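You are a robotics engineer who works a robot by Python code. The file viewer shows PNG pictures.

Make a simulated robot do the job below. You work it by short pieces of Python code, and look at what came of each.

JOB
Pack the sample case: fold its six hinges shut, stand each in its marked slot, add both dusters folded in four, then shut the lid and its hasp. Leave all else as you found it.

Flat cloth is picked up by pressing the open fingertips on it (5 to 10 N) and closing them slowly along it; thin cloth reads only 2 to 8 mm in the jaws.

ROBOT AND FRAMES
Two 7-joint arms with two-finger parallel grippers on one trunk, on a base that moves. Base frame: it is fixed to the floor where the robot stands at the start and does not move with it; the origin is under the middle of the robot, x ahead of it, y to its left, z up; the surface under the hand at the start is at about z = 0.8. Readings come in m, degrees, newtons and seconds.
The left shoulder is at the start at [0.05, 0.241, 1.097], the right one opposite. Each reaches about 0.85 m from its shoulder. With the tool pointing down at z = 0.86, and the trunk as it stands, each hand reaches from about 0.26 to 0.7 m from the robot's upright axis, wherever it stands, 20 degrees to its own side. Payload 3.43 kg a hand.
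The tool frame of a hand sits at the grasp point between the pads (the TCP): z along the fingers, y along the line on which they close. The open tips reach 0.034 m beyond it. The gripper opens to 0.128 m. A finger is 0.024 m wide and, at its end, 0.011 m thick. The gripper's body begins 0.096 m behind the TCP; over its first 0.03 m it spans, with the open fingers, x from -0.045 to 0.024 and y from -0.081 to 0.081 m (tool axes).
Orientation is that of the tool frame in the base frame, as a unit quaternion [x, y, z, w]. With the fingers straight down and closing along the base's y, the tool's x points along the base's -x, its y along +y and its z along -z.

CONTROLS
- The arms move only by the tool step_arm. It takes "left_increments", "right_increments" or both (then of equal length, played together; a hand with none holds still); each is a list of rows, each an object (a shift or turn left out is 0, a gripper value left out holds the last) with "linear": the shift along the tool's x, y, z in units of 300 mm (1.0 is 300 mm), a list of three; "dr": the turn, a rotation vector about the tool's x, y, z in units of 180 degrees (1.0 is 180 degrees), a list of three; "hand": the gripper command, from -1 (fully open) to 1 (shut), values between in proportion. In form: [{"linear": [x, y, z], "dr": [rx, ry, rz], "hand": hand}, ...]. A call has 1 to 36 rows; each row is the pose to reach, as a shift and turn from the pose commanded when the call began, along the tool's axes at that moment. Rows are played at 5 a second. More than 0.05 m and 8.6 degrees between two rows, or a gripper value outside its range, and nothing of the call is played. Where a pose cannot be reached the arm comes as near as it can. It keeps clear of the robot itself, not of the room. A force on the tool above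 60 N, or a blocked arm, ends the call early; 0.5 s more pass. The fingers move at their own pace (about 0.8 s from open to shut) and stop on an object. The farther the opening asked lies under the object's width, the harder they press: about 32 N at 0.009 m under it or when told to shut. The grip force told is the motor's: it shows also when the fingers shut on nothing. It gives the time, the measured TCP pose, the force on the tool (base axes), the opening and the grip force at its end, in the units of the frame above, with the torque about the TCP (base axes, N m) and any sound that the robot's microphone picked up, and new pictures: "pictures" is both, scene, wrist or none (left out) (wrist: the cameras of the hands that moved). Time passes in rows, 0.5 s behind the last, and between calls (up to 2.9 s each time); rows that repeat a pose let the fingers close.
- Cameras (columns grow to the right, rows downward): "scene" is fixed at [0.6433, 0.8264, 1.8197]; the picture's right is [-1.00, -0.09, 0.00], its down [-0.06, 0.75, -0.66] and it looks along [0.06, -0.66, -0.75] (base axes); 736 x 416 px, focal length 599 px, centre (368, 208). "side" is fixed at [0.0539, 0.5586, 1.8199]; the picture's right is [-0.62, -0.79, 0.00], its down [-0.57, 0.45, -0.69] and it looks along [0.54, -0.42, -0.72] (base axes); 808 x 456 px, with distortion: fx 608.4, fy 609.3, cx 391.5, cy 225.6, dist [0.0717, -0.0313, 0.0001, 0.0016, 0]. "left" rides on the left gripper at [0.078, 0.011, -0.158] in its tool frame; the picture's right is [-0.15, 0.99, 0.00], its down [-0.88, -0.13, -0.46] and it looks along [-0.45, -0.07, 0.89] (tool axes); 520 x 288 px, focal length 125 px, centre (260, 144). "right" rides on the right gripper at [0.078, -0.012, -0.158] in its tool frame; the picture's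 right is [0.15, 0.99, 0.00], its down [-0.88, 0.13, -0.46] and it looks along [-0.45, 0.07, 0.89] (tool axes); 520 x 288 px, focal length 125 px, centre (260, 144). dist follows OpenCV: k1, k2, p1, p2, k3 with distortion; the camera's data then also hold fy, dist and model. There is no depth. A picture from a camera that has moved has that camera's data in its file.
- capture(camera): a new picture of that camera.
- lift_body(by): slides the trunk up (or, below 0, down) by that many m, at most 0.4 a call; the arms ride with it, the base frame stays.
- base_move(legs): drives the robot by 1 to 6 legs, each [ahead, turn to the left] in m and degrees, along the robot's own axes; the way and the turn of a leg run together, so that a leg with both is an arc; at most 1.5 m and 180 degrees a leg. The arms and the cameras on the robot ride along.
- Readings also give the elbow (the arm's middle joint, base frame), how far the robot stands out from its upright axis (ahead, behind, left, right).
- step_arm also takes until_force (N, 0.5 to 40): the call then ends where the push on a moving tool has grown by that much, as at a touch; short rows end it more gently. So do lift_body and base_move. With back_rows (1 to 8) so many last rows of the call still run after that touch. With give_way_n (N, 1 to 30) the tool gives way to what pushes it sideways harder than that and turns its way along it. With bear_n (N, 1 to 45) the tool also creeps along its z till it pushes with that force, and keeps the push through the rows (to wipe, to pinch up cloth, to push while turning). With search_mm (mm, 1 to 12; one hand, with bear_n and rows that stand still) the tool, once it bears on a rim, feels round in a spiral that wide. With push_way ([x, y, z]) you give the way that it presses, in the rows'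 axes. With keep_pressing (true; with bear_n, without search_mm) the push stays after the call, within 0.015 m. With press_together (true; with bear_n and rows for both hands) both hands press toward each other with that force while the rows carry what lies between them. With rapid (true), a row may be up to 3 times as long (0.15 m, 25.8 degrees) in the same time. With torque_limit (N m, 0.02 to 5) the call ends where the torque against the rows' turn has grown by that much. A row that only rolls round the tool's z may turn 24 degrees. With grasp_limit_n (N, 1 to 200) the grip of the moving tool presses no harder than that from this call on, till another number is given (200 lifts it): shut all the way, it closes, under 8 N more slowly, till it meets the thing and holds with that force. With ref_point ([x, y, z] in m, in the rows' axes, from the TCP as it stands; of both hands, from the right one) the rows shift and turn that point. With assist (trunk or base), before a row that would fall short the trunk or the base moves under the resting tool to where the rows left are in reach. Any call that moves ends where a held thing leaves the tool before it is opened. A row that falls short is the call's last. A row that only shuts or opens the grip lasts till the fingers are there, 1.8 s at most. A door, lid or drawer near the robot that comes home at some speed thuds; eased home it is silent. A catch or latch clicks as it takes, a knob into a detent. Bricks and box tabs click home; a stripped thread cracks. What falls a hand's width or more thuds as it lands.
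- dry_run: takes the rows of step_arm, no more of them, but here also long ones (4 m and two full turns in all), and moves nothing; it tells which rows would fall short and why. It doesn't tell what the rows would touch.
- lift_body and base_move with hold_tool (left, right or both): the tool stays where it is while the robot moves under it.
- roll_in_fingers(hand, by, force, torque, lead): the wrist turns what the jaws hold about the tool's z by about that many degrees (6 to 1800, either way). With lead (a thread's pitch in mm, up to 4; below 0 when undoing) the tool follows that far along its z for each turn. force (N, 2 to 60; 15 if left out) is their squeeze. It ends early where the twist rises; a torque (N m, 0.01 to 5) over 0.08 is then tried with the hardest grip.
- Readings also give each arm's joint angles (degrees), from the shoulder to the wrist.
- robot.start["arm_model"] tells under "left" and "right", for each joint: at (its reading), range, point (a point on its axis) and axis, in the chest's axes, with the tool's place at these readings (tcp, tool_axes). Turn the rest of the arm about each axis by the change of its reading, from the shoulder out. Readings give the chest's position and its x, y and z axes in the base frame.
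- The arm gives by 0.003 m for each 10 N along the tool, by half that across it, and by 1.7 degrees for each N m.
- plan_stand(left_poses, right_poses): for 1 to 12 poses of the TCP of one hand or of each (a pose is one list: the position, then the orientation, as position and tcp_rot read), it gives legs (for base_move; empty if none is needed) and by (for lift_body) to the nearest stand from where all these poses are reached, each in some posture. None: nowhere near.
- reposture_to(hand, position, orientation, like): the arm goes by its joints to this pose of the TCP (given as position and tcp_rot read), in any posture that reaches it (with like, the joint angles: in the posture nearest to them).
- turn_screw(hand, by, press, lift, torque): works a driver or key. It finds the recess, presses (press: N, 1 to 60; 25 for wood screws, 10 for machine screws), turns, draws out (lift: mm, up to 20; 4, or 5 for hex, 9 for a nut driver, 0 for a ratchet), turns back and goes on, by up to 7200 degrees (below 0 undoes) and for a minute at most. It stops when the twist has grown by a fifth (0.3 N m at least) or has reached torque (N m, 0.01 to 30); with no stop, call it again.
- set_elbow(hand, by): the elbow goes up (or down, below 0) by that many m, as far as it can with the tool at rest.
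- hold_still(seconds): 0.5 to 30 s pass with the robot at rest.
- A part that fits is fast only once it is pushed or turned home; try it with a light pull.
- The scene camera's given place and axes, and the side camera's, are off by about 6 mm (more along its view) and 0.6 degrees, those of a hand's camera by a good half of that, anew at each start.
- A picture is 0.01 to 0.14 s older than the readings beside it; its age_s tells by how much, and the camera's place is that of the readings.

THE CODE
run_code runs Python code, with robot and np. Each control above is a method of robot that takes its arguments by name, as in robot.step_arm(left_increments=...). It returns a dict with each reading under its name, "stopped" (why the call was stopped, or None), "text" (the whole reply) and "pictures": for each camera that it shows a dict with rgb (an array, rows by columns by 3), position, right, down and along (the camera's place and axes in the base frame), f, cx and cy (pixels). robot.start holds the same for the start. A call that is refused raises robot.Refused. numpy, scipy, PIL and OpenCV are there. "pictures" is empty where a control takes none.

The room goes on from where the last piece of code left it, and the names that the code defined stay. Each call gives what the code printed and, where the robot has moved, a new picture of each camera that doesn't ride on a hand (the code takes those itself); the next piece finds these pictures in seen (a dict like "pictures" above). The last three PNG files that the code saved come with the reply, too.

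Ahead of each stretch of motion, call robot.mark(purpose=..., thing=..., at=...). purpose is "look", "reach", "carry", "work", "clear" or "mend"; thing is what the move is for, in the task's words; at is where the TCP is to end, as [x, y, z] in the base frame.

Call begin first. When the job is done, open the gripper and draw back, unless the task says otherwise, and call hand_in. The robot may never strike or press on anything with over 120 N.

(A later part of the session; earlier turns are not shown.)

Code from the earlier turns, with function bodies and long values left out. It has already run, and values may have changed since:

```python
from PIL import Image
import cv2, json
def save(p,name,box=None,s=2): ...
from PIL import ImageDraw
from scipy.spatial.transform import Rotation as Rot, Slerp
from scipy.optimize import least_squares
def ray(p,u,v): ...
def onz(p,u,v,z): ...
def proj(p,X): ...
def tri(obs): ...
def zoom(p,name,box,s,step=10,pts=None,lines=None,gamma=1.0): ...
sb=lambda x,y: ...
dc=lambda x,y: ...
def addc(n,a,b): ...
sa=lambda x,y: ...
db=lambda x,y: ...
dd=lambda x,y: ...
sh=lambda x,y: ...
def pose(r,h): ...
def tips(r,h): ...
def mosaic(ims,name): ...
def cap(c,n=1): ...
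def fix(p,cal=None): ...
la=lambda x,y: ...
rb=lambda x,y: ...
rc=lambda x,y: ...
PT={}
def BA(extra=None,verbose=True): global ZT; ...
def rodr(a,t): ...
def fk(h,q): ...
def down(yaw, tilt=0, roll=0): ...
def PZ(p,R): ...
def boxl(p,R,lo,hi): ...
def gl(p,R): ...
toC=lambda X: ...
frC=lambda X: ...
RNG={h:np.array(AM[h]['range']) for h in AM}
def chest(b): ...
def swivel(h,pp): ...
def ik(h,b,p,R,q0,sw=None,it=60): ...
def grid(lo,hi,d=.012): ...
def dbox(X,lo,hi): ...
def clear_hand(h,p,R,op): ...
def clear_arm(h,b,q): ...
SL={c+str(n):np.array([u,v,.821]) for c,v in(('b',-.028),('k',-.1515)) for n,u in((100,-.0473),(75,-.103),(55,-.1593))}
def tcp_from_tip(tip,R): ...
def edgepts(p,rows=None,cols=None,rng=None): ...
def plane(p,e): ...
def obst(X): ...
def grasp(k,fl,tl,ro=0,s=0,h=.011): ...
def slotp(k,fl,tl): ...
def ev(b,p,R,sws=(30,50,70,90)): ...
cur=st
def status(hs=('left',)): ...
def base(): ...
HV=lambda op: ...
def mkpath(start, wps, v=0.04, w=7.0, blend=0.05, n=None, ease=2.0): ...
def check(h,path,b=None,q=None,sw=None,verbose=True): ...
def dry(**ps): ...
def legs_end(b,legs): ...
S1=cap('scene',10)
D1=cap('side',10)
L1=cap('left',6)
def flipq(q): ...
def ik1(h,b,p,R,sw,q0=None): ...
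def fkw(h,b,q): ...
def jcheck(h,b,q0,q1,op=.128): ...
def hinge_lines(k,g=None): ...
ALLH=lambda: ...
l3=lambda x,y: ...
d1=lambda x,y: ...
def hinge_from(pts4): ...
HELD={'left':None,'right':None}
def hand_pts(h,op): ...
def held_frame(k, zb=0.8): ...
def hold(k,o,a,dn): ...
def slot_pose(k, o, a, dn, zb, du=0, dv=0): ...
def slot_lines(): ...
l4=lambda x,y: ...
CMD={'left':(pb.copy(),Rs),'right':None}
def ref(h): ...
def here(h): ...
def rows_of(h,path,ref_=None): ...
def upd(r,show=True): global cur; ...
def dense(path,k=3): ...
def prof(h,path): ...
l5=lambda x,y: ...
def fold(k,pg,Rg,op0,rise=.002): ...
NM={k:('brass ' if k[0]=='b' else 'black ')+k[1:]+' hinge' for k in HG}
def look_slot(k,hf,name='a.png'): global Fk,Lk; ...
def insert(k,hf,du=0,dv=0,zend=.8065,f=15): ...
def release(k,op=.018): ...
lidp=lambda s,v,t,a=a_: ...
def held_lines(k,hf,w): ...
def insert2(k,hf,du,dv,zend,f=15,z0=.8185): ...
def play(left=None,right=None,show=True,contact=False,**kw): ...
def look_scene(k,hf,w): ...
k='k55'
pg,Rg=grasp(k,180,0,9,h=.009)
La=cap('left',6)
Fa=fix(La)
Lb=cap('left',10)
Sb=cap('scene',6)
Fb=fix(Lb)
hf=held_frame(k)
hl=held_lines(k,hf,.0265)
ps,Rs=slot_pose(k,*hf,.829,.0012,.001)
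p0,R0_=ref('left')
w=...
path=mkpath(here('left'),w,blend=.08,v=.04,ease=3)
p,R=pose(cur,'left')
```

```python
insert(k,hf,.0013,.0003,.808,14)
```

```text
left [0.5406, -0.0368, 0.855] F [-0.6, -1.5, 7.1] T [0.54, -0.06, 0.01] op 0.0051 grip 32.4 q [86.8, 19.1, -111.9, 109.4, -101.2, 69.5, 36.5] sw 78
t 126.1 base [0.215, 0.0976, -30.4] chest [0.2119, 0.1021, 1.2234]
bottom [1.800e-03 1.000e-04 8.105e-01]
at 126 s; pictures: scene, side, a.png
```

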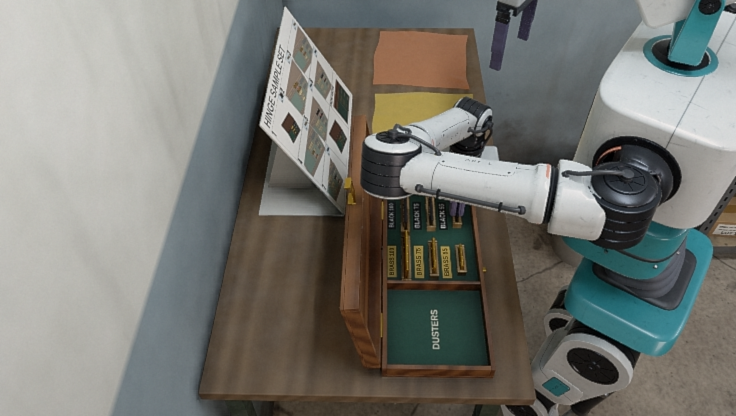

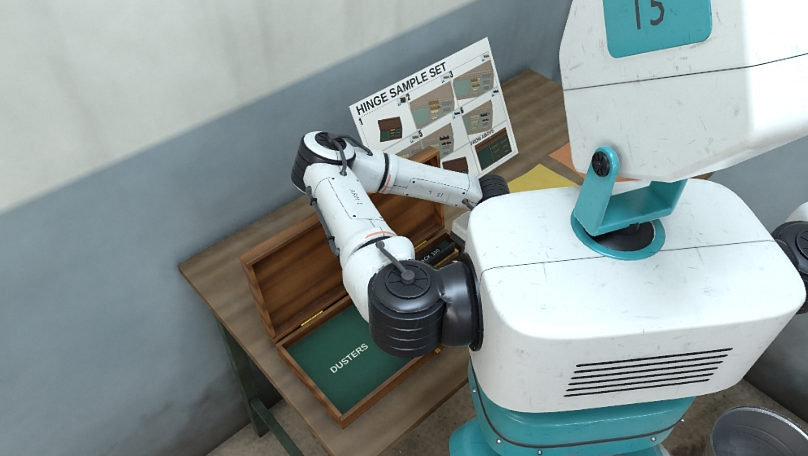

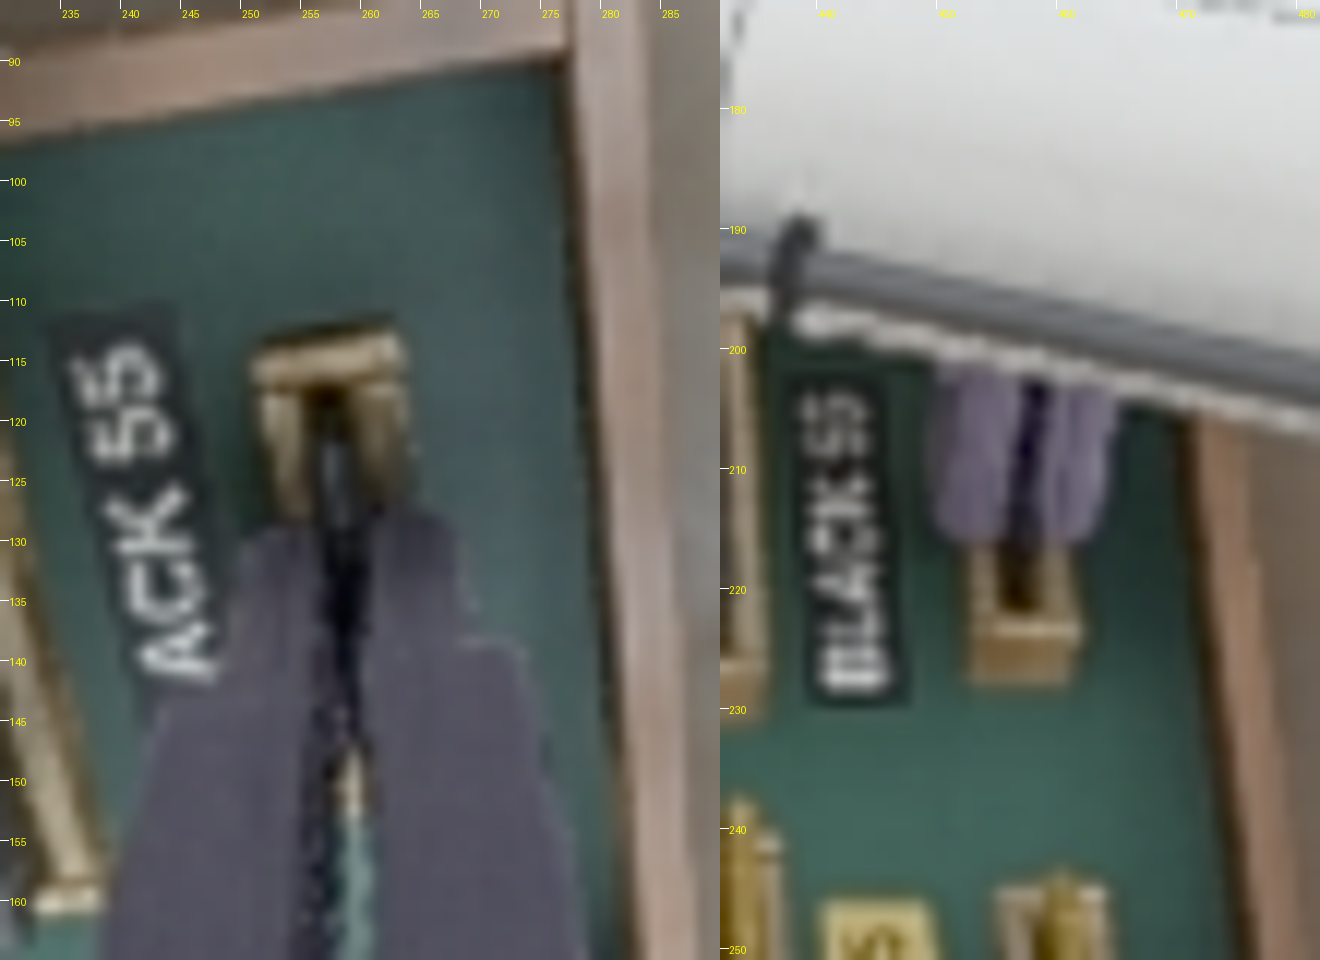

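```python
release(k,.018)
Sx=fix(S1); Dx=fix(D1)
for n in['y_bl','y_br','y_fr','y_fl','o_bl','o_br','o_fl']: print(n,PT[n].round(3),toC(PT[n]).round(3))
print('o_fr',onz(Sx,*sa(829,120),.8).round(3))
rim=np.array([onz(Sx,500+x/3,y/3,.31) for x,y in[(170,590),(200,540),(270,517),(360,545),(417,630),(390,682),(320,697),(220,665)]])
A_=np.c_[2*rim[:,:2],np.ones(len(rim))]; s_=np.linalg.lstsq(A_,(rim[:,:2]**2).sum(1),rcond=None)[0]; print('rim',s_[:2],np.sqrt(s_[2]+s_[0]**2+s_[1]**2))
bot=np.array([onz(Sx,500+x/3,y/3,0) for x,y in[(157,730),(175,770),(215,795),(260,805),(300,797)]])
A_=np.c_[2*bot[:,:2],np.ones(len(bot))]; s_=np.linalg.lstsq(A_,(bot[:,:2]**2).sum(1),rcond=None)[0]; print('bottom',s_[:2],np.sqrt(s_[2]+s_[0]**2+s_[1]**2),bot.round(3))
print('compartment',[toC(onz(Sx,*sb(*xy),.831)).round(3) for xy in[(103,1170),(725,1175)]],[toC(onz(Sx,*sb(*xy),.806)).round(3) for xy in[(103,718),(660,725)]],toC(onz(Sx,*sb(400,682),.829)))
print('right wheel',[onz(Sx,500+x/3,y/3,z).round(3) for x,y,z in[(229,985,.1),(285,1010,.1),(290,930,.2),(437,985,.1)]])
print('bench',[onz(fix(L1),x/3,y/3,0).round(3) for x,y in[(1108,118),(1080,342)]])
```

```text
left [0.5404, -0.0369, 0.856] F [-0.9, -2.4, 1.4] T [0.44, -0.1, 0.02] op 0.0179 grip 0.0 q [86.9, 19.1, -111.7, 109.6, -101.0, 69.7, 36.5] sw 78
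t 127.0 base [0.215, 0.0976, -30.4] chest [0.2122, 0.1019, 1.2233]
y_bl [ 0.729 -0.198  0.799] [ 0.02  -0.323  0.799]
y_br [ 0.752 -0.457  0.799] [ 0.028 -0.584  0.799]
y_fr [ 0.49  -0.477  0.799] [-0.236 -0.587  0.799]
y_fl [ 0.468 -0.218  0.798] [-0.242 -0.328  0.798]
o_bl [ 0.761 -0.498  0.798] [ 0.034 -0.625  0.798]
o_br [ 0.76  -0.759  0.799] [ 0.018 -0.885  0.799]
o_fl [ 0.497 -0.495  0.798] [-0.229 -0.606  0.798]
o_fr [ 0.496 -0.755  0.8  ]
rim [ 0.00991425 -0.56269881] 0.1335313222937776
bottom [-0.01980777 -0.61557274] 0.10546627650525534 [[ 0.085 -0.618 -0.   ]
 [ 0.07  -0.556  0.   ]
 [ 0.025 -0.522 -0.   ]
 [-0.028 -0.511  0.   ]
 [-0.078 -0.527  0.   ]]
compartment [array([-0.009,  0.219,  0.831]), array([-0.192,  0.217,  0.831])] [array([-0.008,  0.045,  0.806]), array([-0.193,  0.043,  0.806])] [-0.10511873  0.04358698  0.829     ]
right wheel [array([ 0.079, -0.196,  0.1  ]), array([ 0.024, -0.17 ,  0.1  ]), array([ 0.04 , -0.206,  0.2  ]), array([-0.143, -0.214,  0.1  ])]
bench [array([-0.592,  0.3  ,  0.   ]), array([-0.641,  0.917,  0.   ])]
at 127 s; pictures: scene, side, a.png
```

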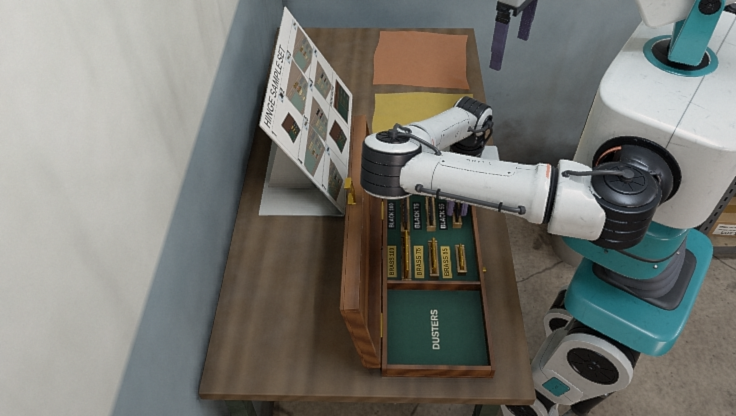

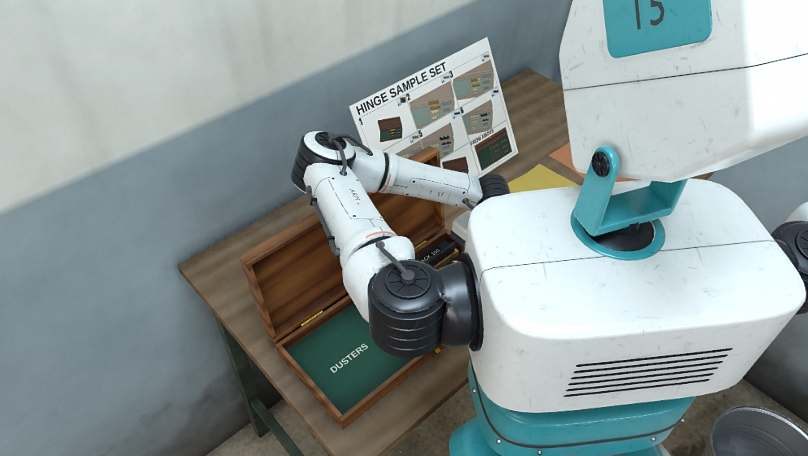

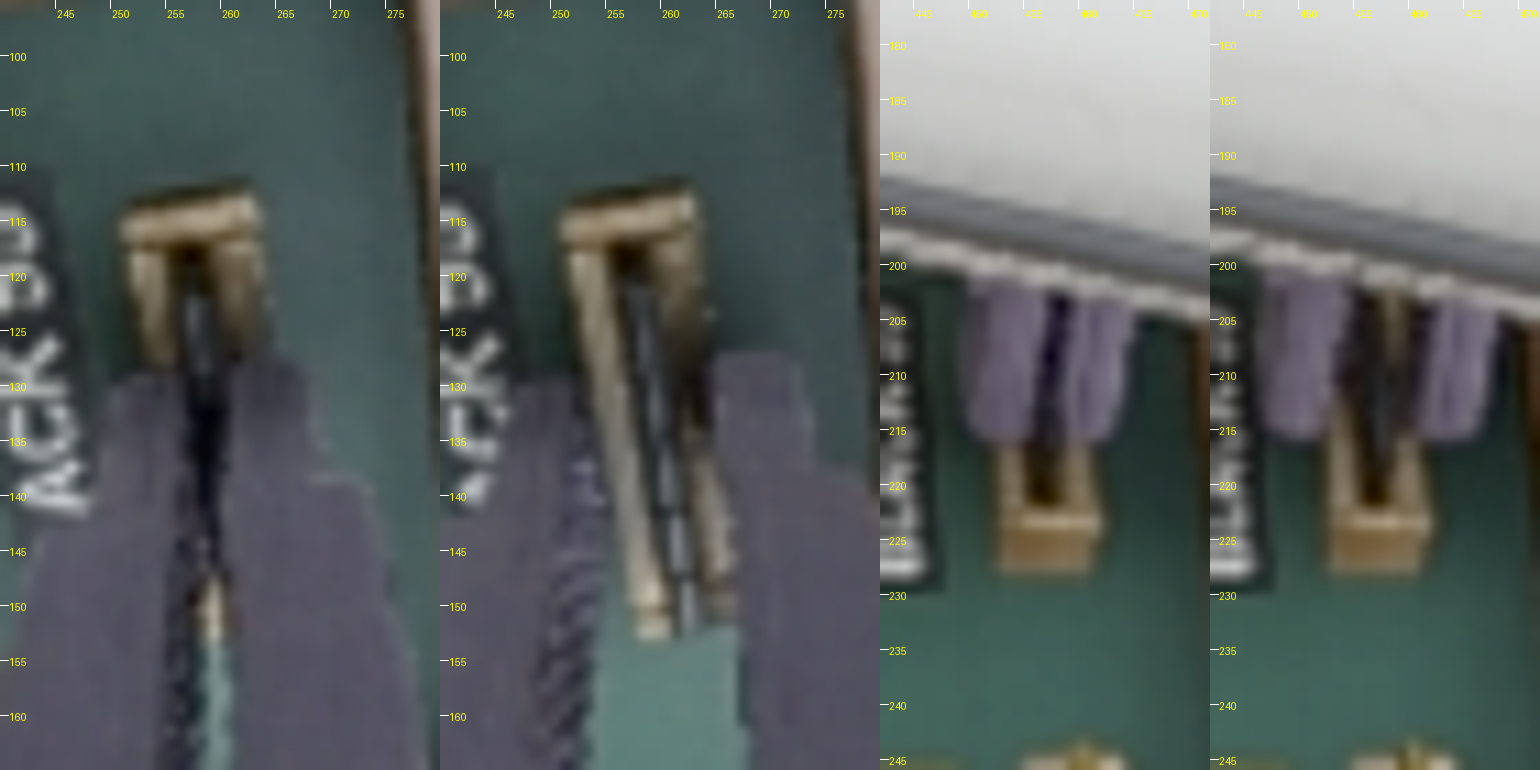

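```python
def evh(h,b,p,R,sws=(60,75,90)):
    s=''
    for sw in sws:
        q,e=ik(h,b,np.array(p),R,[100,40,-100,80,-70,80,0],sw)
        if q[1]>90: q=flipq(q)
        m=np.minimum(q-RNG[h][:,0],RNG[h][:,1]-q); d,w=clear_arm(h,b,q)
        s+=' | '+('X%d'%(e*1000) if e>.002 else 'm%d(j%d) %d%s j4=%d j7=%d'%(m[:6].min(),m[:6].argmin()+1,d*1000,w[0],q[3],q[6]))
    return s
for b in([.18,-.22,-10,1.224],[.18,-.19,-12,1.224]):
    print(b)
    for nm,h,p,R in[('Lfar','left',[.70,-.223,.833],down(94.6,5)),('Lnear','left',[.52,-.238,.845],down(94.6,5)),('Rfar','right',[.72,-.438,.833],down(-85.4,5)),('Rnear','right',[.54,-.452,.845],down(-85.4,5)),
      ('Lmid','left',[.545,-.342,.835],down(4.6)),('Lmid up','left',[.545,-.342,1.0],down(4.6)),('Lmid far','left',[.68,-.33,.835],down(4.6)),('comp','left',[.58,.19,.85],down(3.4)),('comp hi','left',[.575,.36,1.0],down(3.4)),('orange','right',[.63,-.54,.833],down(-90))]:
        print(nm,evh(h,b,p,R),clear_hand(h,np.array(p),R,.05))
print(down(94.6,5).apply([0,0,1]),down(-85.4,5).apply([0,0,1]))
```

```text
[0.18, -0.22, -10, 1.224]
Lfar  | m21(j3) 67l j4=77 j7=-19 | m36(j3) 64l j4=77 j7=-17 | m43(j6) 59l j4=77 j7=-18 (np.float64(0.057530919347337686), 'card')
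Lnear  | m18(j3) 189l j4=114 j7=25 | m29(j4) 156h j4=114 j7=22 | m29(j4) 131h j4=114 j7=18 (np.float64(0.11151337096750231), 'case')
Rfar  | m23(j3) 163c j4=56 j7=-68 | m38(j3) 162c j4=56 j7=-65 | m40(j2) 162c j4=56 j7=-65 (np.float64(0.05060449554451554), 'card')
Rnear  | m14(j3) 318c j4=110 j7=-34 | m32(j3) 319c j4=110 j7=-35 | m33(j4) 319c j4=110 j7=-38 (np.float64(0.22834429304525905), 'card')
Lmid  | m17(j2) 199l j4=86 j7=-76 | m21(j2) 172l j4=86 j7=-75 | m25(j2) 150l j4=86 j7=-77 (np.float64(0.18892396027670932), 'case')
Lmid up  | m23(j2) 285l j4=94 j7=-79 | m26(j2) 247l j4=94 j7=-76 | m23(j6) 199l j4=94 j7=-75 (np.float64(0.23544435142712936), 'case')
Lmid far  | m17(j2) 148l j4=58 j7=-106 | m21(j2) 134l j4=58 j7=-104 | m22(j2) 123l j4=58 j7=-105 (np.float64(0.10732521041996702), 'card')
comp  | m-41(j3) 104l j4=109 j7=-144 | m1(j1) 105l j4=109 j7=-145 | m34(j4) 105l j4=109 j7=-149 (np.float64(-0.00022575878095903307), 'case')
comp hi  | m-78(j3) 205l j4=88 j7=175 | m-55(j1) 206l j4=88 j7=178 | m-28(j1) 206l j4=88 j7=179 (np.float64(0.11228414057533924), 'lid')
orange  | m19(j3) 260c j4=85 j7=-53 | m37(j3) 260c j4=85 j7=-52 | m38(j6) 261c j4=85 j7=-54 (np.float64(0.1613561065478974), 'card')
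[0.18, -0.19, -12, 1.224]
Lfar  | m22(j3) 68l j4=75 j7=-17 | m36(j3) 62l j4=75 j7=-15 | m43(j2) 57l j4=75 j7=-16 (np.float64(0.057530919347337686), 'card')
Lnear  | m19(j3) 186l j4=111 j7=27 | m30(j3) 149h j4=111 j7=24 | m32(j4) 120h j4=111 j7=20 (np.float64(0.11151337096750231), 'case')
Rfar  | m23(j3) 164c j4=52 j7=-73 | m38(j2) 164c j4=52 j7=-71 | m39(j2) 164c j4=52 j7=-70 (np.float64(0.05060449554451554), 'card')
Rnear  | m14(j3) 319c j4=107 j7=-41 | m32(j3) 319c j4=107 j7=-41 | m36(j4) 320c j4=107 j7=-44 (np.float64(0.22834429304525905), 'card')
Lmid  | m14(j2) 197l j4=82 j7=-76 | m18(j2) 171l j4=82 j7=-75 | m21(j2) 149l j4=82 j7=-77 (np.float64(0.18892396027670932), 'case')
Lmid up  | m20(j2) 281l j4=89 j7=-79 | m23(j2) 243l j4=89 j7=-76 | m23(j6) 198l j4=89 j7=-75 (np.float64(0.23544435142712936), 'case')
Lmid far  | m15(j2) 146l j4=53 j7=-106 | m18(j2) 133l j4=53 j7=-105 | m19(j2) 123l j4=53 j7=-105 (np.float64(0.10732521041996702), 'card')
comp  | m-44(j3) 103l j4=114 j7=-137 | m-6(j1) 103l j4=114 j7=-139 | m29(j4) 104l j4=114 j7=-143 (np.float64(-0.00022575878095903307), 'case')
comp hi  | m-84(j3) 206l j4=95 j7=-179 | m-61(j1) 206l j4=95 j7=-176 | m-27(j1) 206l j4=95 j7=-175 (np.float64(0.11228414057533924), 'lid')
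orange  | m19(j3) 262c j4=81 j7=-59 | m37(j3) 262c j4=81 j7=-58 | m38(j6) 262c j4=81 j7=-59 (np.float64(0.1613561065478974), 'card')
[ 0.0069898 -0.086875  -0.9961947] [-0.0069898  0.086875  -0.9961947]
at 127 s; pictures: none, as the robot has not moved
```

```python
HELD['left']=None
for b in([.19,-.21,0,1.224],[.19,-.21,5,1.224],[.17,-.2,3,1.2],[.19,-.21,0,1.15]):
    print(b)
    for nm,h,p,R in[('Lfar','left',[.70,-.223,.833],down(94.6,5)),('Rfar','right',[.72,-.438,.833],down(-85.4,5)),('Rnear','right',[.54,-.452,.845],down(-85.4,5)),
      ('Lmid','left',[.545,-.342,.835],down(4.6))]:
        print(nm,evh(h,b,p,R,(65,85)))
    q,e=ik1('left',b,np.array([.545,-.342,.835]),down(4.6),80)
    path=mkpath((np.array([.545,-.342,.835]),down(4.6),0),[([.545,-.342,1.02],None,None),([.585,.18,1.02],None,None),([.58,.19,.97],None,None),([.577,.30,.86],None,None)],blend=.08)
    check('left',path,b,q)
    path=mkpath((np.array([.545,-.342,.835]),down(4.6),0),[([.545,-.342,1.02],None,None),([.575,.35,1.02],None,None),([.575,.33,.95],None,None),([.584,.2,.86],None,None)],blend=.08)
    check('left',path,b,q)
```

```text
[0.19, -0.21, 0, 1.224]
Lfar  | m24(j2) 66l j4=64 j7=-26 | m28(j2) 66l j4=64 j7=-24
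Rfar  | m26(j3) 161c j4=75 j7=-57 | m44(j6) 160c j4=75 j7=-56
Rnear  | m13(j3) 318c j4=121 j7=-28 | m22(j4) 318c j4=121 j7=-33
Lmid  | m5(j2) 205l j4=75 j7=-84 | m10(j2) 182l j4=75 j7=-84
left n 25 hand 0.022 case @24 | arm 0.110 lid @24 | joint 8 j7 @24 | err 0.0002 q [  87.   82. -110.   93.  -92.   67. -164.] sw 74
left n 30 hand 0.023 case @29 | arm 0.105 lid @29 | joint 0 j7 @23 | err 0.0001 q [  88.   75. -111.  105.  -97.   67. -144.] sw 75
[0.19, -0.21, 5, 1.224]
Lfar  | m16(j2) 65l j4=56 j7=-31 | m19(j2) 65l j4=56 j7=-30
Rfar  | m25(j3) 160c j4=82 j7=-54 | m45(j6) 160c j4=82 j7=-53
Rnear  | m9(j3) 318c j4=125 j7=-26 | m18(j4) 318c j4=125 j7=-32
Lmid  | m0(j2) 216l j4=70 j7=-89 | m4(j2) 197l j4=70 j7=-88
left n 25 hand 0.022 case @24 | arm 0.110 lid @24 | joint 4 j2 @0 | err 0.0002 q [  85.   73. -107.   89.  -91.   68. -164.] sw 75
left n 30 hand 0.023 case @29 | arm 0.105 lid @29 | joint 0 j7 @23 | err 0.0001 q [  86.   67. -108.  101.  -96.   69. -145.] sw 76
[0.17, -0.2, 3, 1.2]
Lfar  | m16(j2) 65l j4=52 j7=-33 | m19(j2) 65l j4=52 j7=-32
Rfar  | m26(j3) 161c j4=75 j7=-60 | m42(j6) 161c j4=75 j7=-58
Rnear  | m10(j3) 318c j4=121 j7=-33 | m22(j4) 319c j4=121 j7=-36
Lmid  | m1(j2) 218l j4=67 j7=-91 | m5(j2) 200l j4=67 j7=-90
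left n 25 hand 0.022 case @24 | arm 0.110 lid @24 | joint 5 j2 @0 | err 0.0002 q [  86.   74. -104.   89.  -91.   72. -163.] sw 78
left n 30 hand 0.023 case @29 | arm 0.105 lid @29 | joint 2 j7 @23 | err 0.0001 q [  87.   68. -105.  101.  -95.   73. -145.] sw 79
[0.19, -0.21, 0, 1.15]
Lfar  | m27(j2) 66l j4=70 j7=-24 | m30(j2) 60l j4=70 j7=-22
Rfar  | m25(j3) 160c j4=81 j7=-56 | m38(j6) 160c j4=81 j7=-54
Rnear  | m9(j3) 318c j4=126 j7=-31 | m17(j4) 318c j4=126 j7=-32
Lmid  | m8(j2) 191l j4=81 j7=-83 | m12(j2) 162l j4=81 j7=-82
left n 25 hand 0.022 case @24 | arm 0.110 lid @24 | joint 8 j7 @24 | err 0.0002 q [  88.   86.  -97.   97.  -91.   81. -164.] sw 84
left n 30 hand 0.023 case @29 | arm 0.105 lid @29 | joint 0 j7 @23 | err 0.0001 q [  88.   79.  -98.  109.  -93.   81. -145.] sw 84
at 127 s; pictures: none, as the robot has not moved
```

```python
goal=np.array([.19,-.215,-3]); b0=cur['robot x, y, heading']
sol=least_squares(lambda z:(legs_end(b0,[[0.0,z[0]],[z[1],0],[.015,goal[2]-b0[2]-z[0]]])[-1]-goal)[:2],[-65,.3],x_scale=[1,.01])
LEGS=[[0.0,float(sol.x[0])],[float(sol.x[1]),0],[.015,float(goal[2]-b0[2]-sol.x[0])]]; print(LEGS)
tr=legs_end(b0,LEGS)
def loc2w(b,p): return np.array([b[0],b[1],0])+Rot.from_euler('z',b[2],degrees=True).apply(p)
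print('wheel-bin',min(np.linalg.norm(loc2w(t,[x,-.245,0])[:2]-[-.015,-.6])-.12 for t in tr for x in(-.11,0,.11)))
b=base(); p0,R0_=ref('left')
pl_=loc2w(b,[.40,.075,1.0]); Rl_=down(94.6-goal[2]+b[2],5)
pr_=loc2w(b,[.44,-.235,1.0]); Rr_=down(-85.4-goal[2]+b[2],5)
PL=mkpath(here('left'),[(p0+[0,0,.035],R0_,.018),(pl_,Rl_,.045)],blend=.03,n=14,ease=3); PR=mkpath(here('right'),[(pr_,Rr_,.045)],n=14,ease=2.5)
check('left',PL);check('right',PR);dry(left=PL,right=PR)
# clearance of hands and arms while driving
qL=ik('left',b,pl_,Rl_,cur['left_joint angles'])[0]; qR=ik('right',b,pr_,Rr_,cur['right_joint angles'])[0]
print(min((*clear_hand('left',*fkw('left',[*t,b[3]],qL),.045),) for t in tr[::4]),min(clear_arm('left',[*t,b[3]],qL) for t in tr[::4]))
```

```text
[[0.0, -65.95324264171339], [0.30425569274795305, 0], [0.015, 93.3532426417134]]
wheel-bin 0.047591858266114784
left n 14 hand 0.014 case @0 | arm 0.081 hasp @0 | joint 31 j4 @7 | err 0.0002 q [ 101.   31. -100.  111.  -83.   78.   -3.] sw 80
right n 14 hand 0.232 case @13 | arm 0.374 lid @13 | joint 18 j6 @0 | err 0.0002 q [ 94.  55. -93. 107. -84.  86. -45.] sw 88
dry: every row is in reach
(np.float64(0.09257046924909003), 'lid') (np.float64(0.14429110318077054), 'hasp')
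at 127 s; pictures: scene, side
```

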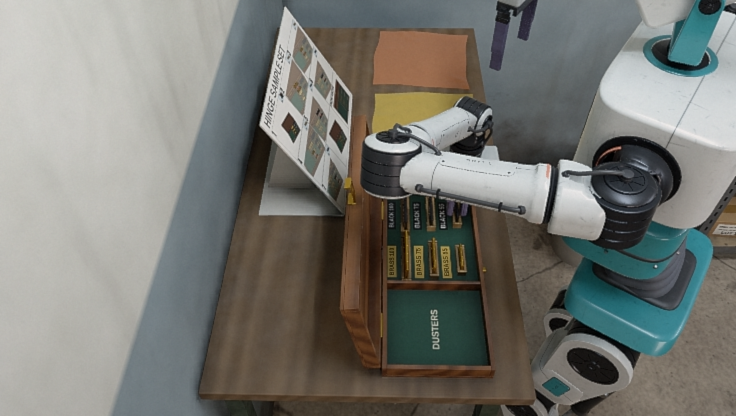

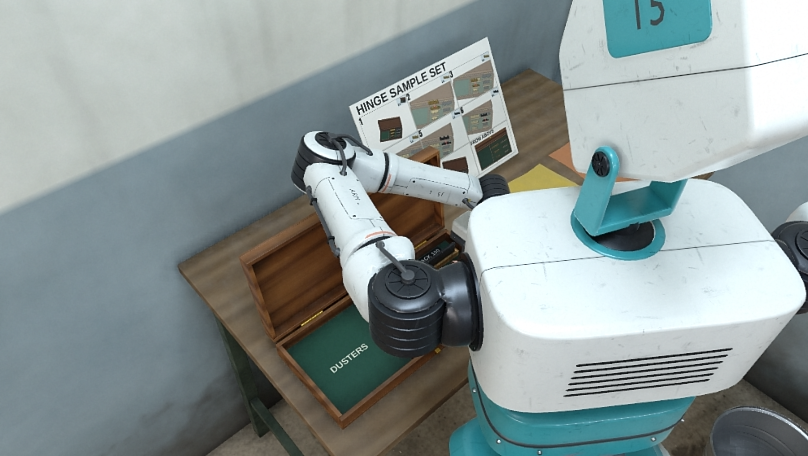

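```python
robot.mark(purpose='reach',thing='yellow duster',at=[.70,-.223,.833])
play(left=PL,right=PR); status(('left','right'))
Lh=cap('left',8); save(Lh,'a.png',(100,0,420,200),4.5)
upd(robot.base_move(legs=LEGS)); CMD['left']=CMD['right']=None; status(('left','right'))
L7=cap('left',6);R7=cap('right',6);S7=cap('scene',8);D7=cap('side',6)
mosaic([zoom(L7,None,(60,0,460,220),2,step=0),zoom(R7,None,(60,0,460,220),2,step=0)],'b.png')
zoom(S7,'c.png',(370,170,500,300),8)
```

```text
left [0.5962, -0.0329, 1.0007] F [0.2, -0.5, -0.3] T [-0.03, 0.02, -0.16] op 0.0449 grip 0.0 q [100.7, 31.2, -99.8, 111.6, -82.9, 77.7, -3.0] sw 80
right [0.4757, -0.3222, 0.9999] F [-1.4, 0.2, -1.1] T [-0.06, -0.02, -0.03] op 0.046 grip 0.1 q [93.8, 54.6, -92.7, 107.4, -84.3, 86.2, -44.9] sw 89
t 130.3 base [0.215, 0.0976, -30.4] chest [0.2121, 0.1019, 1.2235]
left [0.5914, -0.1527, 1.0003] F [0.2, 0.3, -0.1] T [0.03, 0.16, -0.09] op 0.0449 grip 0.1 q [100.5, 31.3, -99.7, 111.6, -83.0, 77.7, -3.5] sw 80
right [0.6126, -0.465, 1.0] F [-0.6, -0.2, -0.5] T [0.02, -0.06, 0.02] op 0.046 grip 0.1 q [93.7, 54.6, -92.5, 107.5, -84.3, 86.2, -45.0] sw 89
t 139.2 base [0.1856, -0.206, -3.4] chest [0.1875, -0.204, 1.2235]
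at 139 s; pictures: scene, side, a.png, b.png, c.png
```

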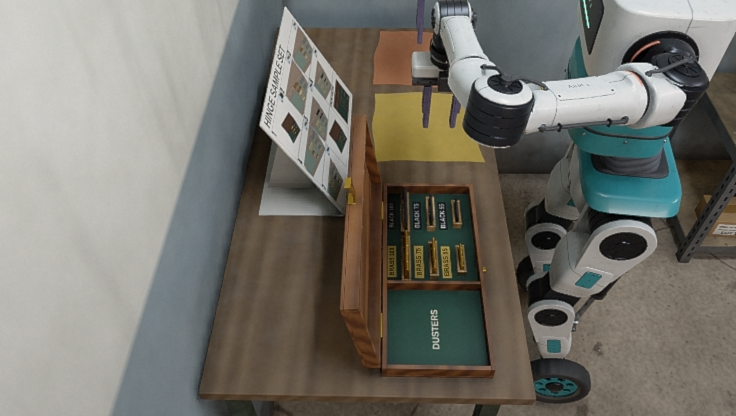

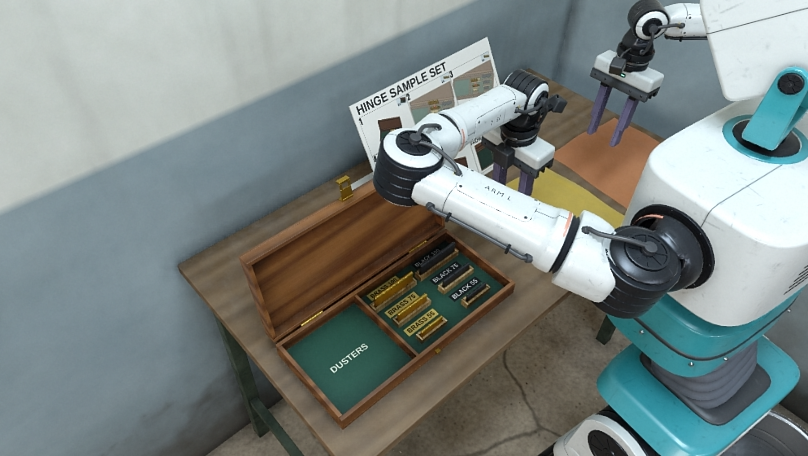

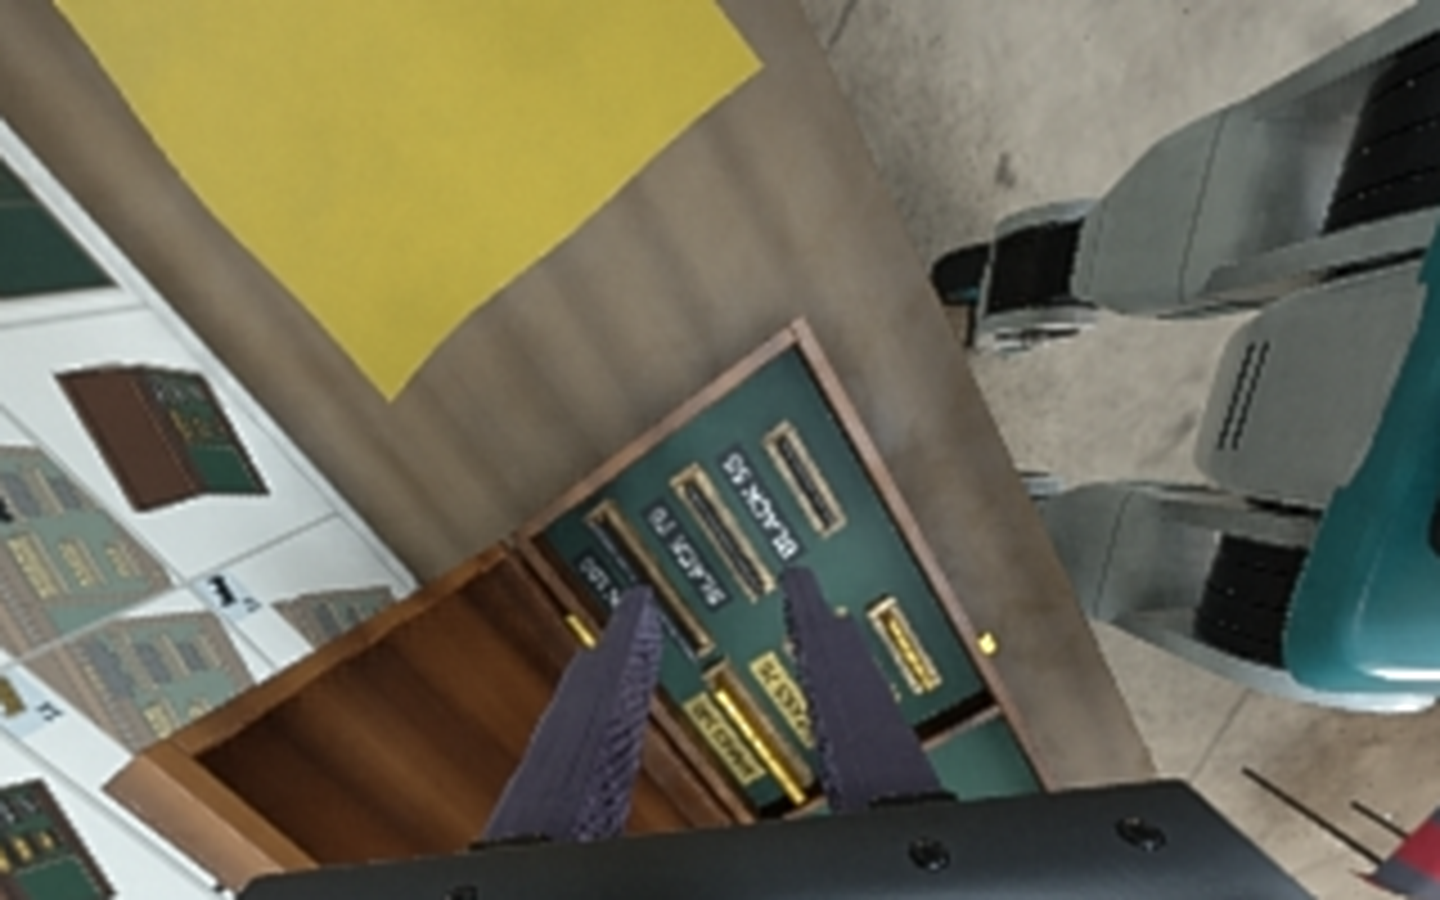

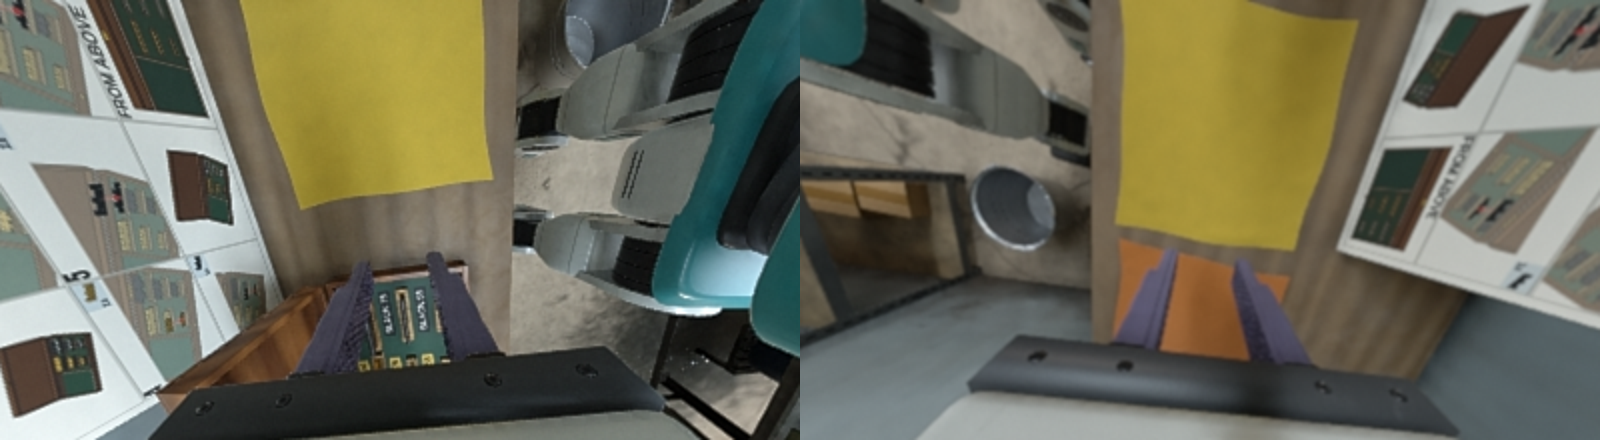

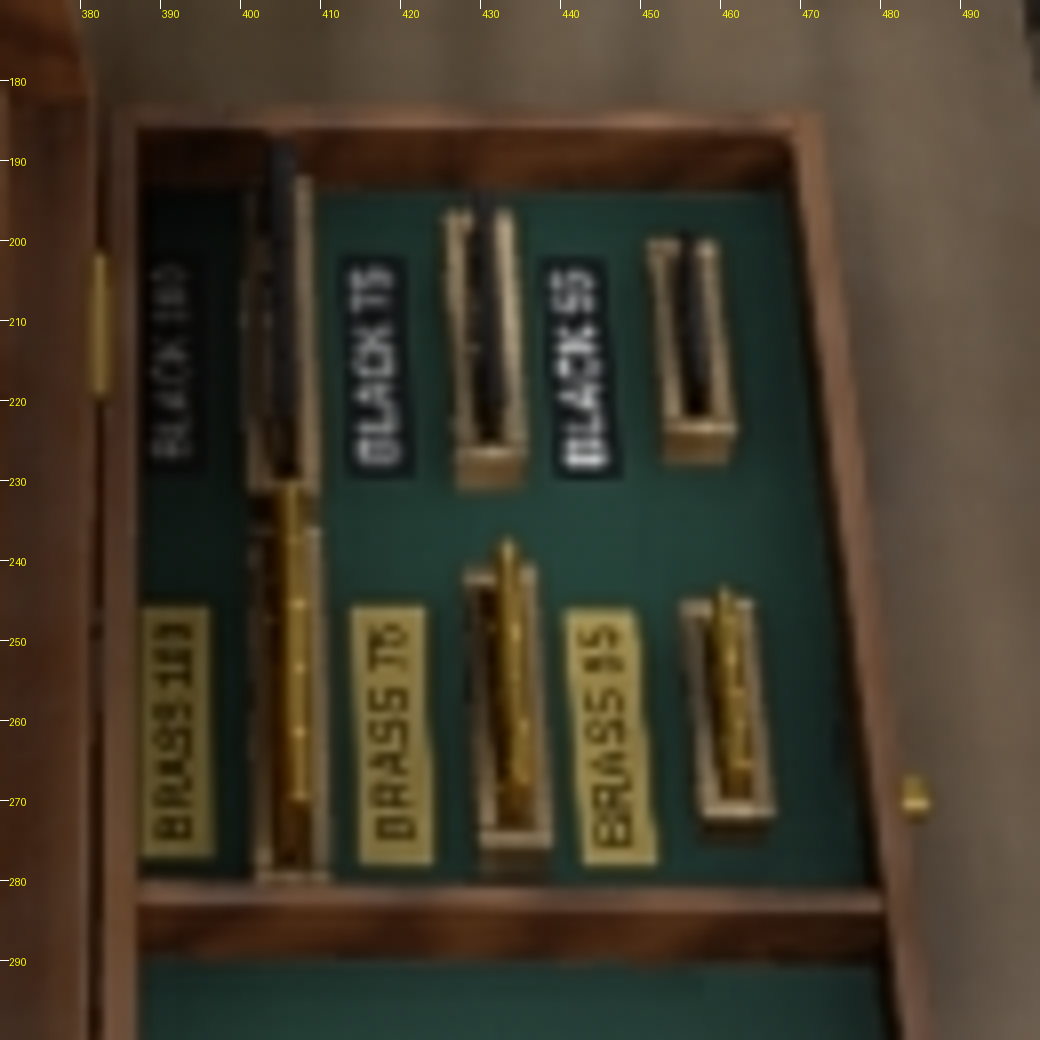

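```python
def top(p,xr=(.42,.82),yr=(-.55,-.12),z=.80,s=1500,pts=None,gamma=1):
    # top view: up = +x, left = +y
    H=int((xr[1]-xr[0])*s); W=int((yr[1]-yr[0])*s)
    X,Y=np.meshgrid(xr[1]-(np.arange(H)+.5)/s,yr[1]-(np.arange(W)+.5)/s,indexing='ij')
    Pw=np.stack([X.ravel(),Y.ravel(),np.full(X.size,z)],1); F=fix(p); uv=proj(F,Pw)-.5
    uv[(Pw-F['position'])@F['along']<.02]=-10
    a=cv2.remap(p['rgb'],uv[:,0].reshape(H,W).astype(np.float32),uv[:,1].reshape(H,W).astype(np.float32),cv2.INTER_CUBIC)
    if gamma!=1: a=(255*(a/255.)**gamma).astype(np.uint8)
    im=Image.fromarray(a); d=ImageDraw.Draw(im)
    for x in np.arange(np.ceil(xr[0]*20)/20,xr[1],.05):
        for y in np.arange(np.ceil(yr[0]*20)/20,yr[1],.05):
            u,v=(yr[1]-y)*s,(xr[1]-x)*s; d.line([u-3,v,u+3,v],fill='cyan'); d.line([u,v-3,u,v+3],fill='cyan')
        d.text((2,(xr[1]-x)*s-5),'%.2f'%x,fill='white')
    for y in np.arange(np.ceil(yr[0]*20)/20,yr[1],.05): d.text(((yr[1]-y)*s-14,2),'%.2f'%y,fill='white')
    for q in (pts or []):
        u,v=(yr[1]-q[1])*s,(xr[1]-q[0])*s; d.ellipse([u-3,v-3,u+3,v+3],fill='red')
    return im
cs=[PT[n] for n in('y_bl','y_br','y_fr','y_fl')]
mosaic([top(L7,pts=cs,s=1250),top(R7,pts=cs,s=1250),top(S1,pts=cs,s=1250)],'a.png')
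zoom(R7,'b.png',(200,0,360,140),9,step=0)
```

```text
at 139 s; pictures: a.png, b.png
```

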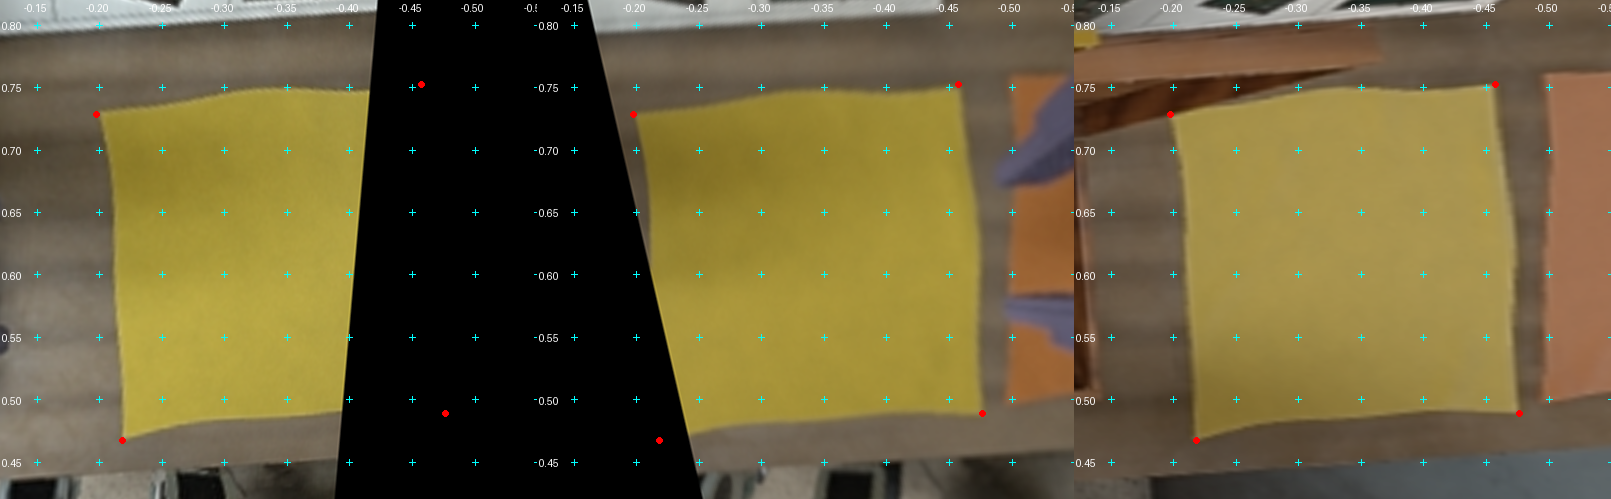

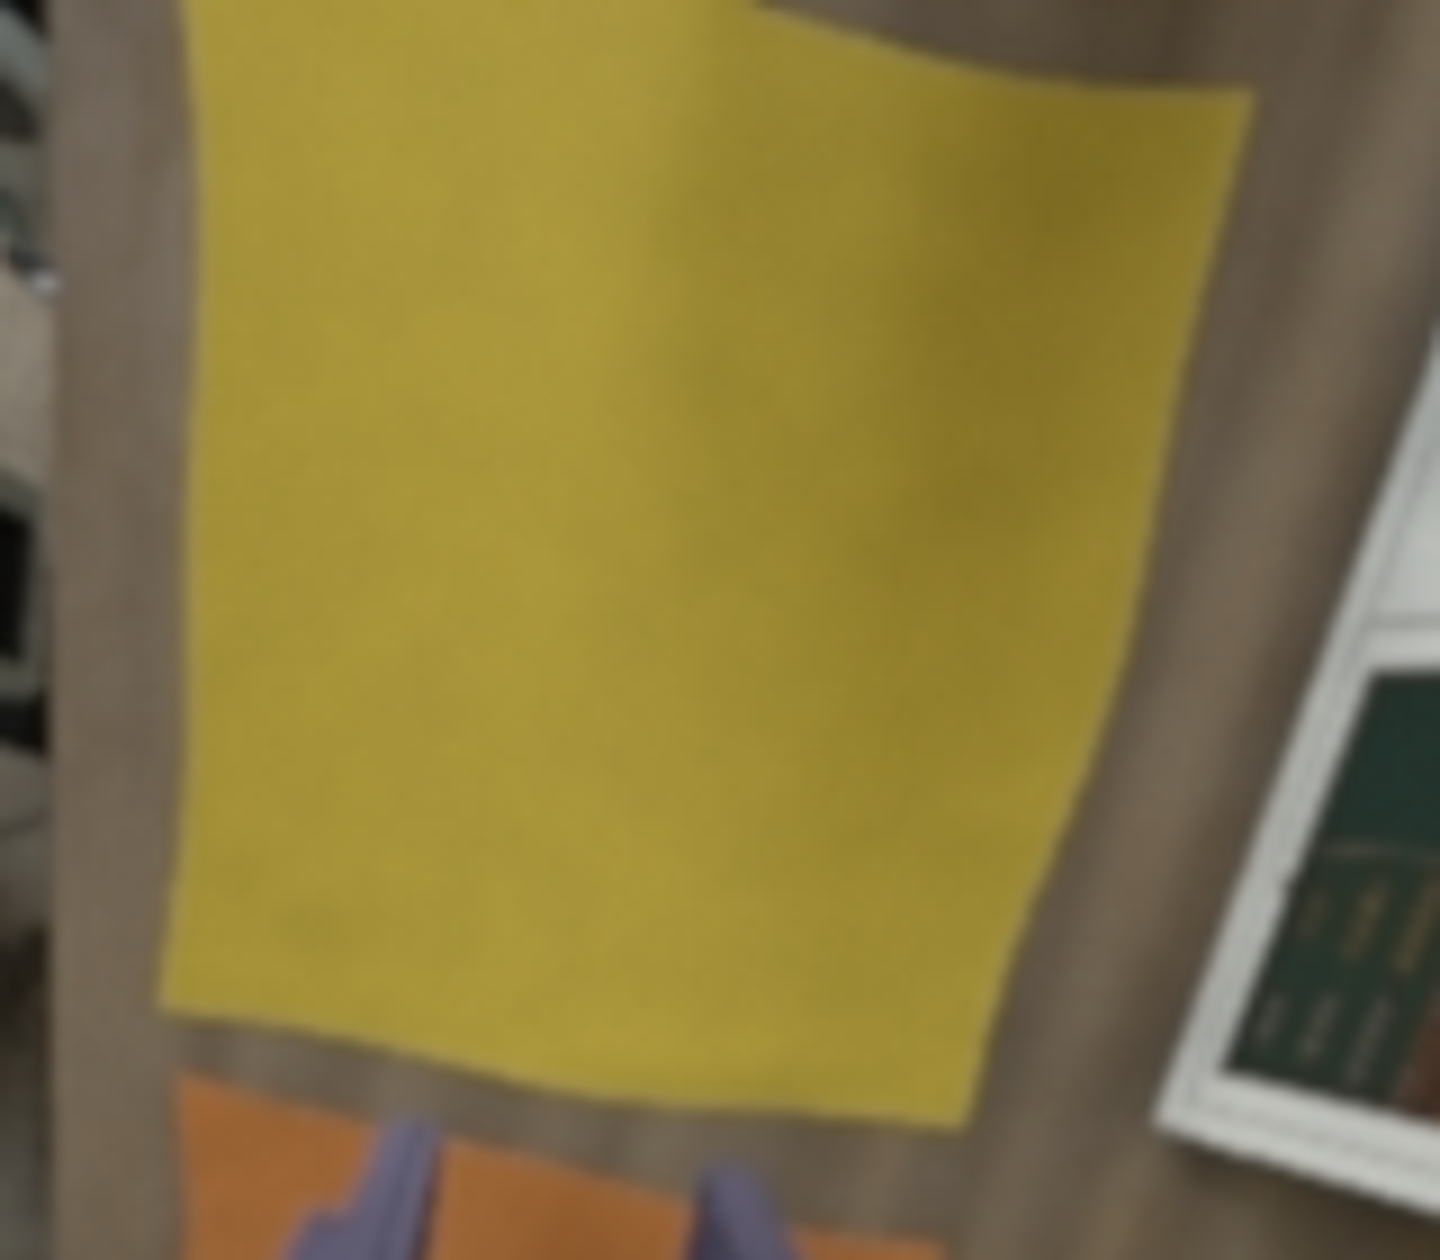

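```python
CYW=4.2
RL=down(90+CYW,5); RR=down(-90+CYW,5)
tipL=np.array([.7005,-.231,.8055]); tipR=np.array([.7165,-.437,.8055])
pL=tcp_from_tip(tipL,RL); pR=tcp_from_tip(tipR,RR)
PL=mkpath(here('left'),[(pL+[-.01,0,.05],RL,.045),(pL,RL,.045)],n=10,ease=3); PR=mkpath(here('right'),[(pR+[-.01,0,.05],RR,.045),(pR,RR,.045)],n=10,ease=3)
check('left',PL);check('right',PR);dry(left=PL,right=PR)
play(left=PL,right=PR); status(('left','right'))
def hands_pic(name,box=(190,60,330,180),s=5.5,gamma=.8):
    global Lq,Rq
    Lq=cap('left',4);Rq=cap('right',4); mosaic([zoom(fix(Lq),None,box,s,gamma=gamma),zoom(fix(Rq),None,box,s,gamma=gamma)],name)
hands_pic('a.png')
```

```text
left n 10 hand 0.060 card @9 | arm 0.071 lid @9 | joint 31 j2 @9 | err 0.0000 q [  81.    8. -106.   68.  -90.   66.  -22.] sw 80
right n 10 hand 0.056 card @9 | arm 0.168 card @9 | joint 29 j6 @0 | err 0.0002 q [ 78.  33. -98.  72. -91.  71. -59.] sw 84
dry: every row is in reach
left [0.7002, -0.2277, 0.8391] F [0.4, -1.2, 0.7] T [0.01, 0.1, 0.11] op 0.0449 grip 0.1 q [80.9, 8.2, -105.0, 67.5, -90.2, 67.0, -22.0] sw 81
right [0.7167, -0.4397, 0.8389] F [0.4, 1.0, 0.3] T [-0.3, 0.11, -0.07] op 0.046 grip 0.2 q [76.8, 33.2, -96.3, 71.9, -92.0, 71.2, -58.9] sw 85
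t 141.5 base [0.1857, -0.206, -3.4] chest [0.1877, -0.2039, 1.2235]
at 142 s; pictures: scene, side, a.png
```

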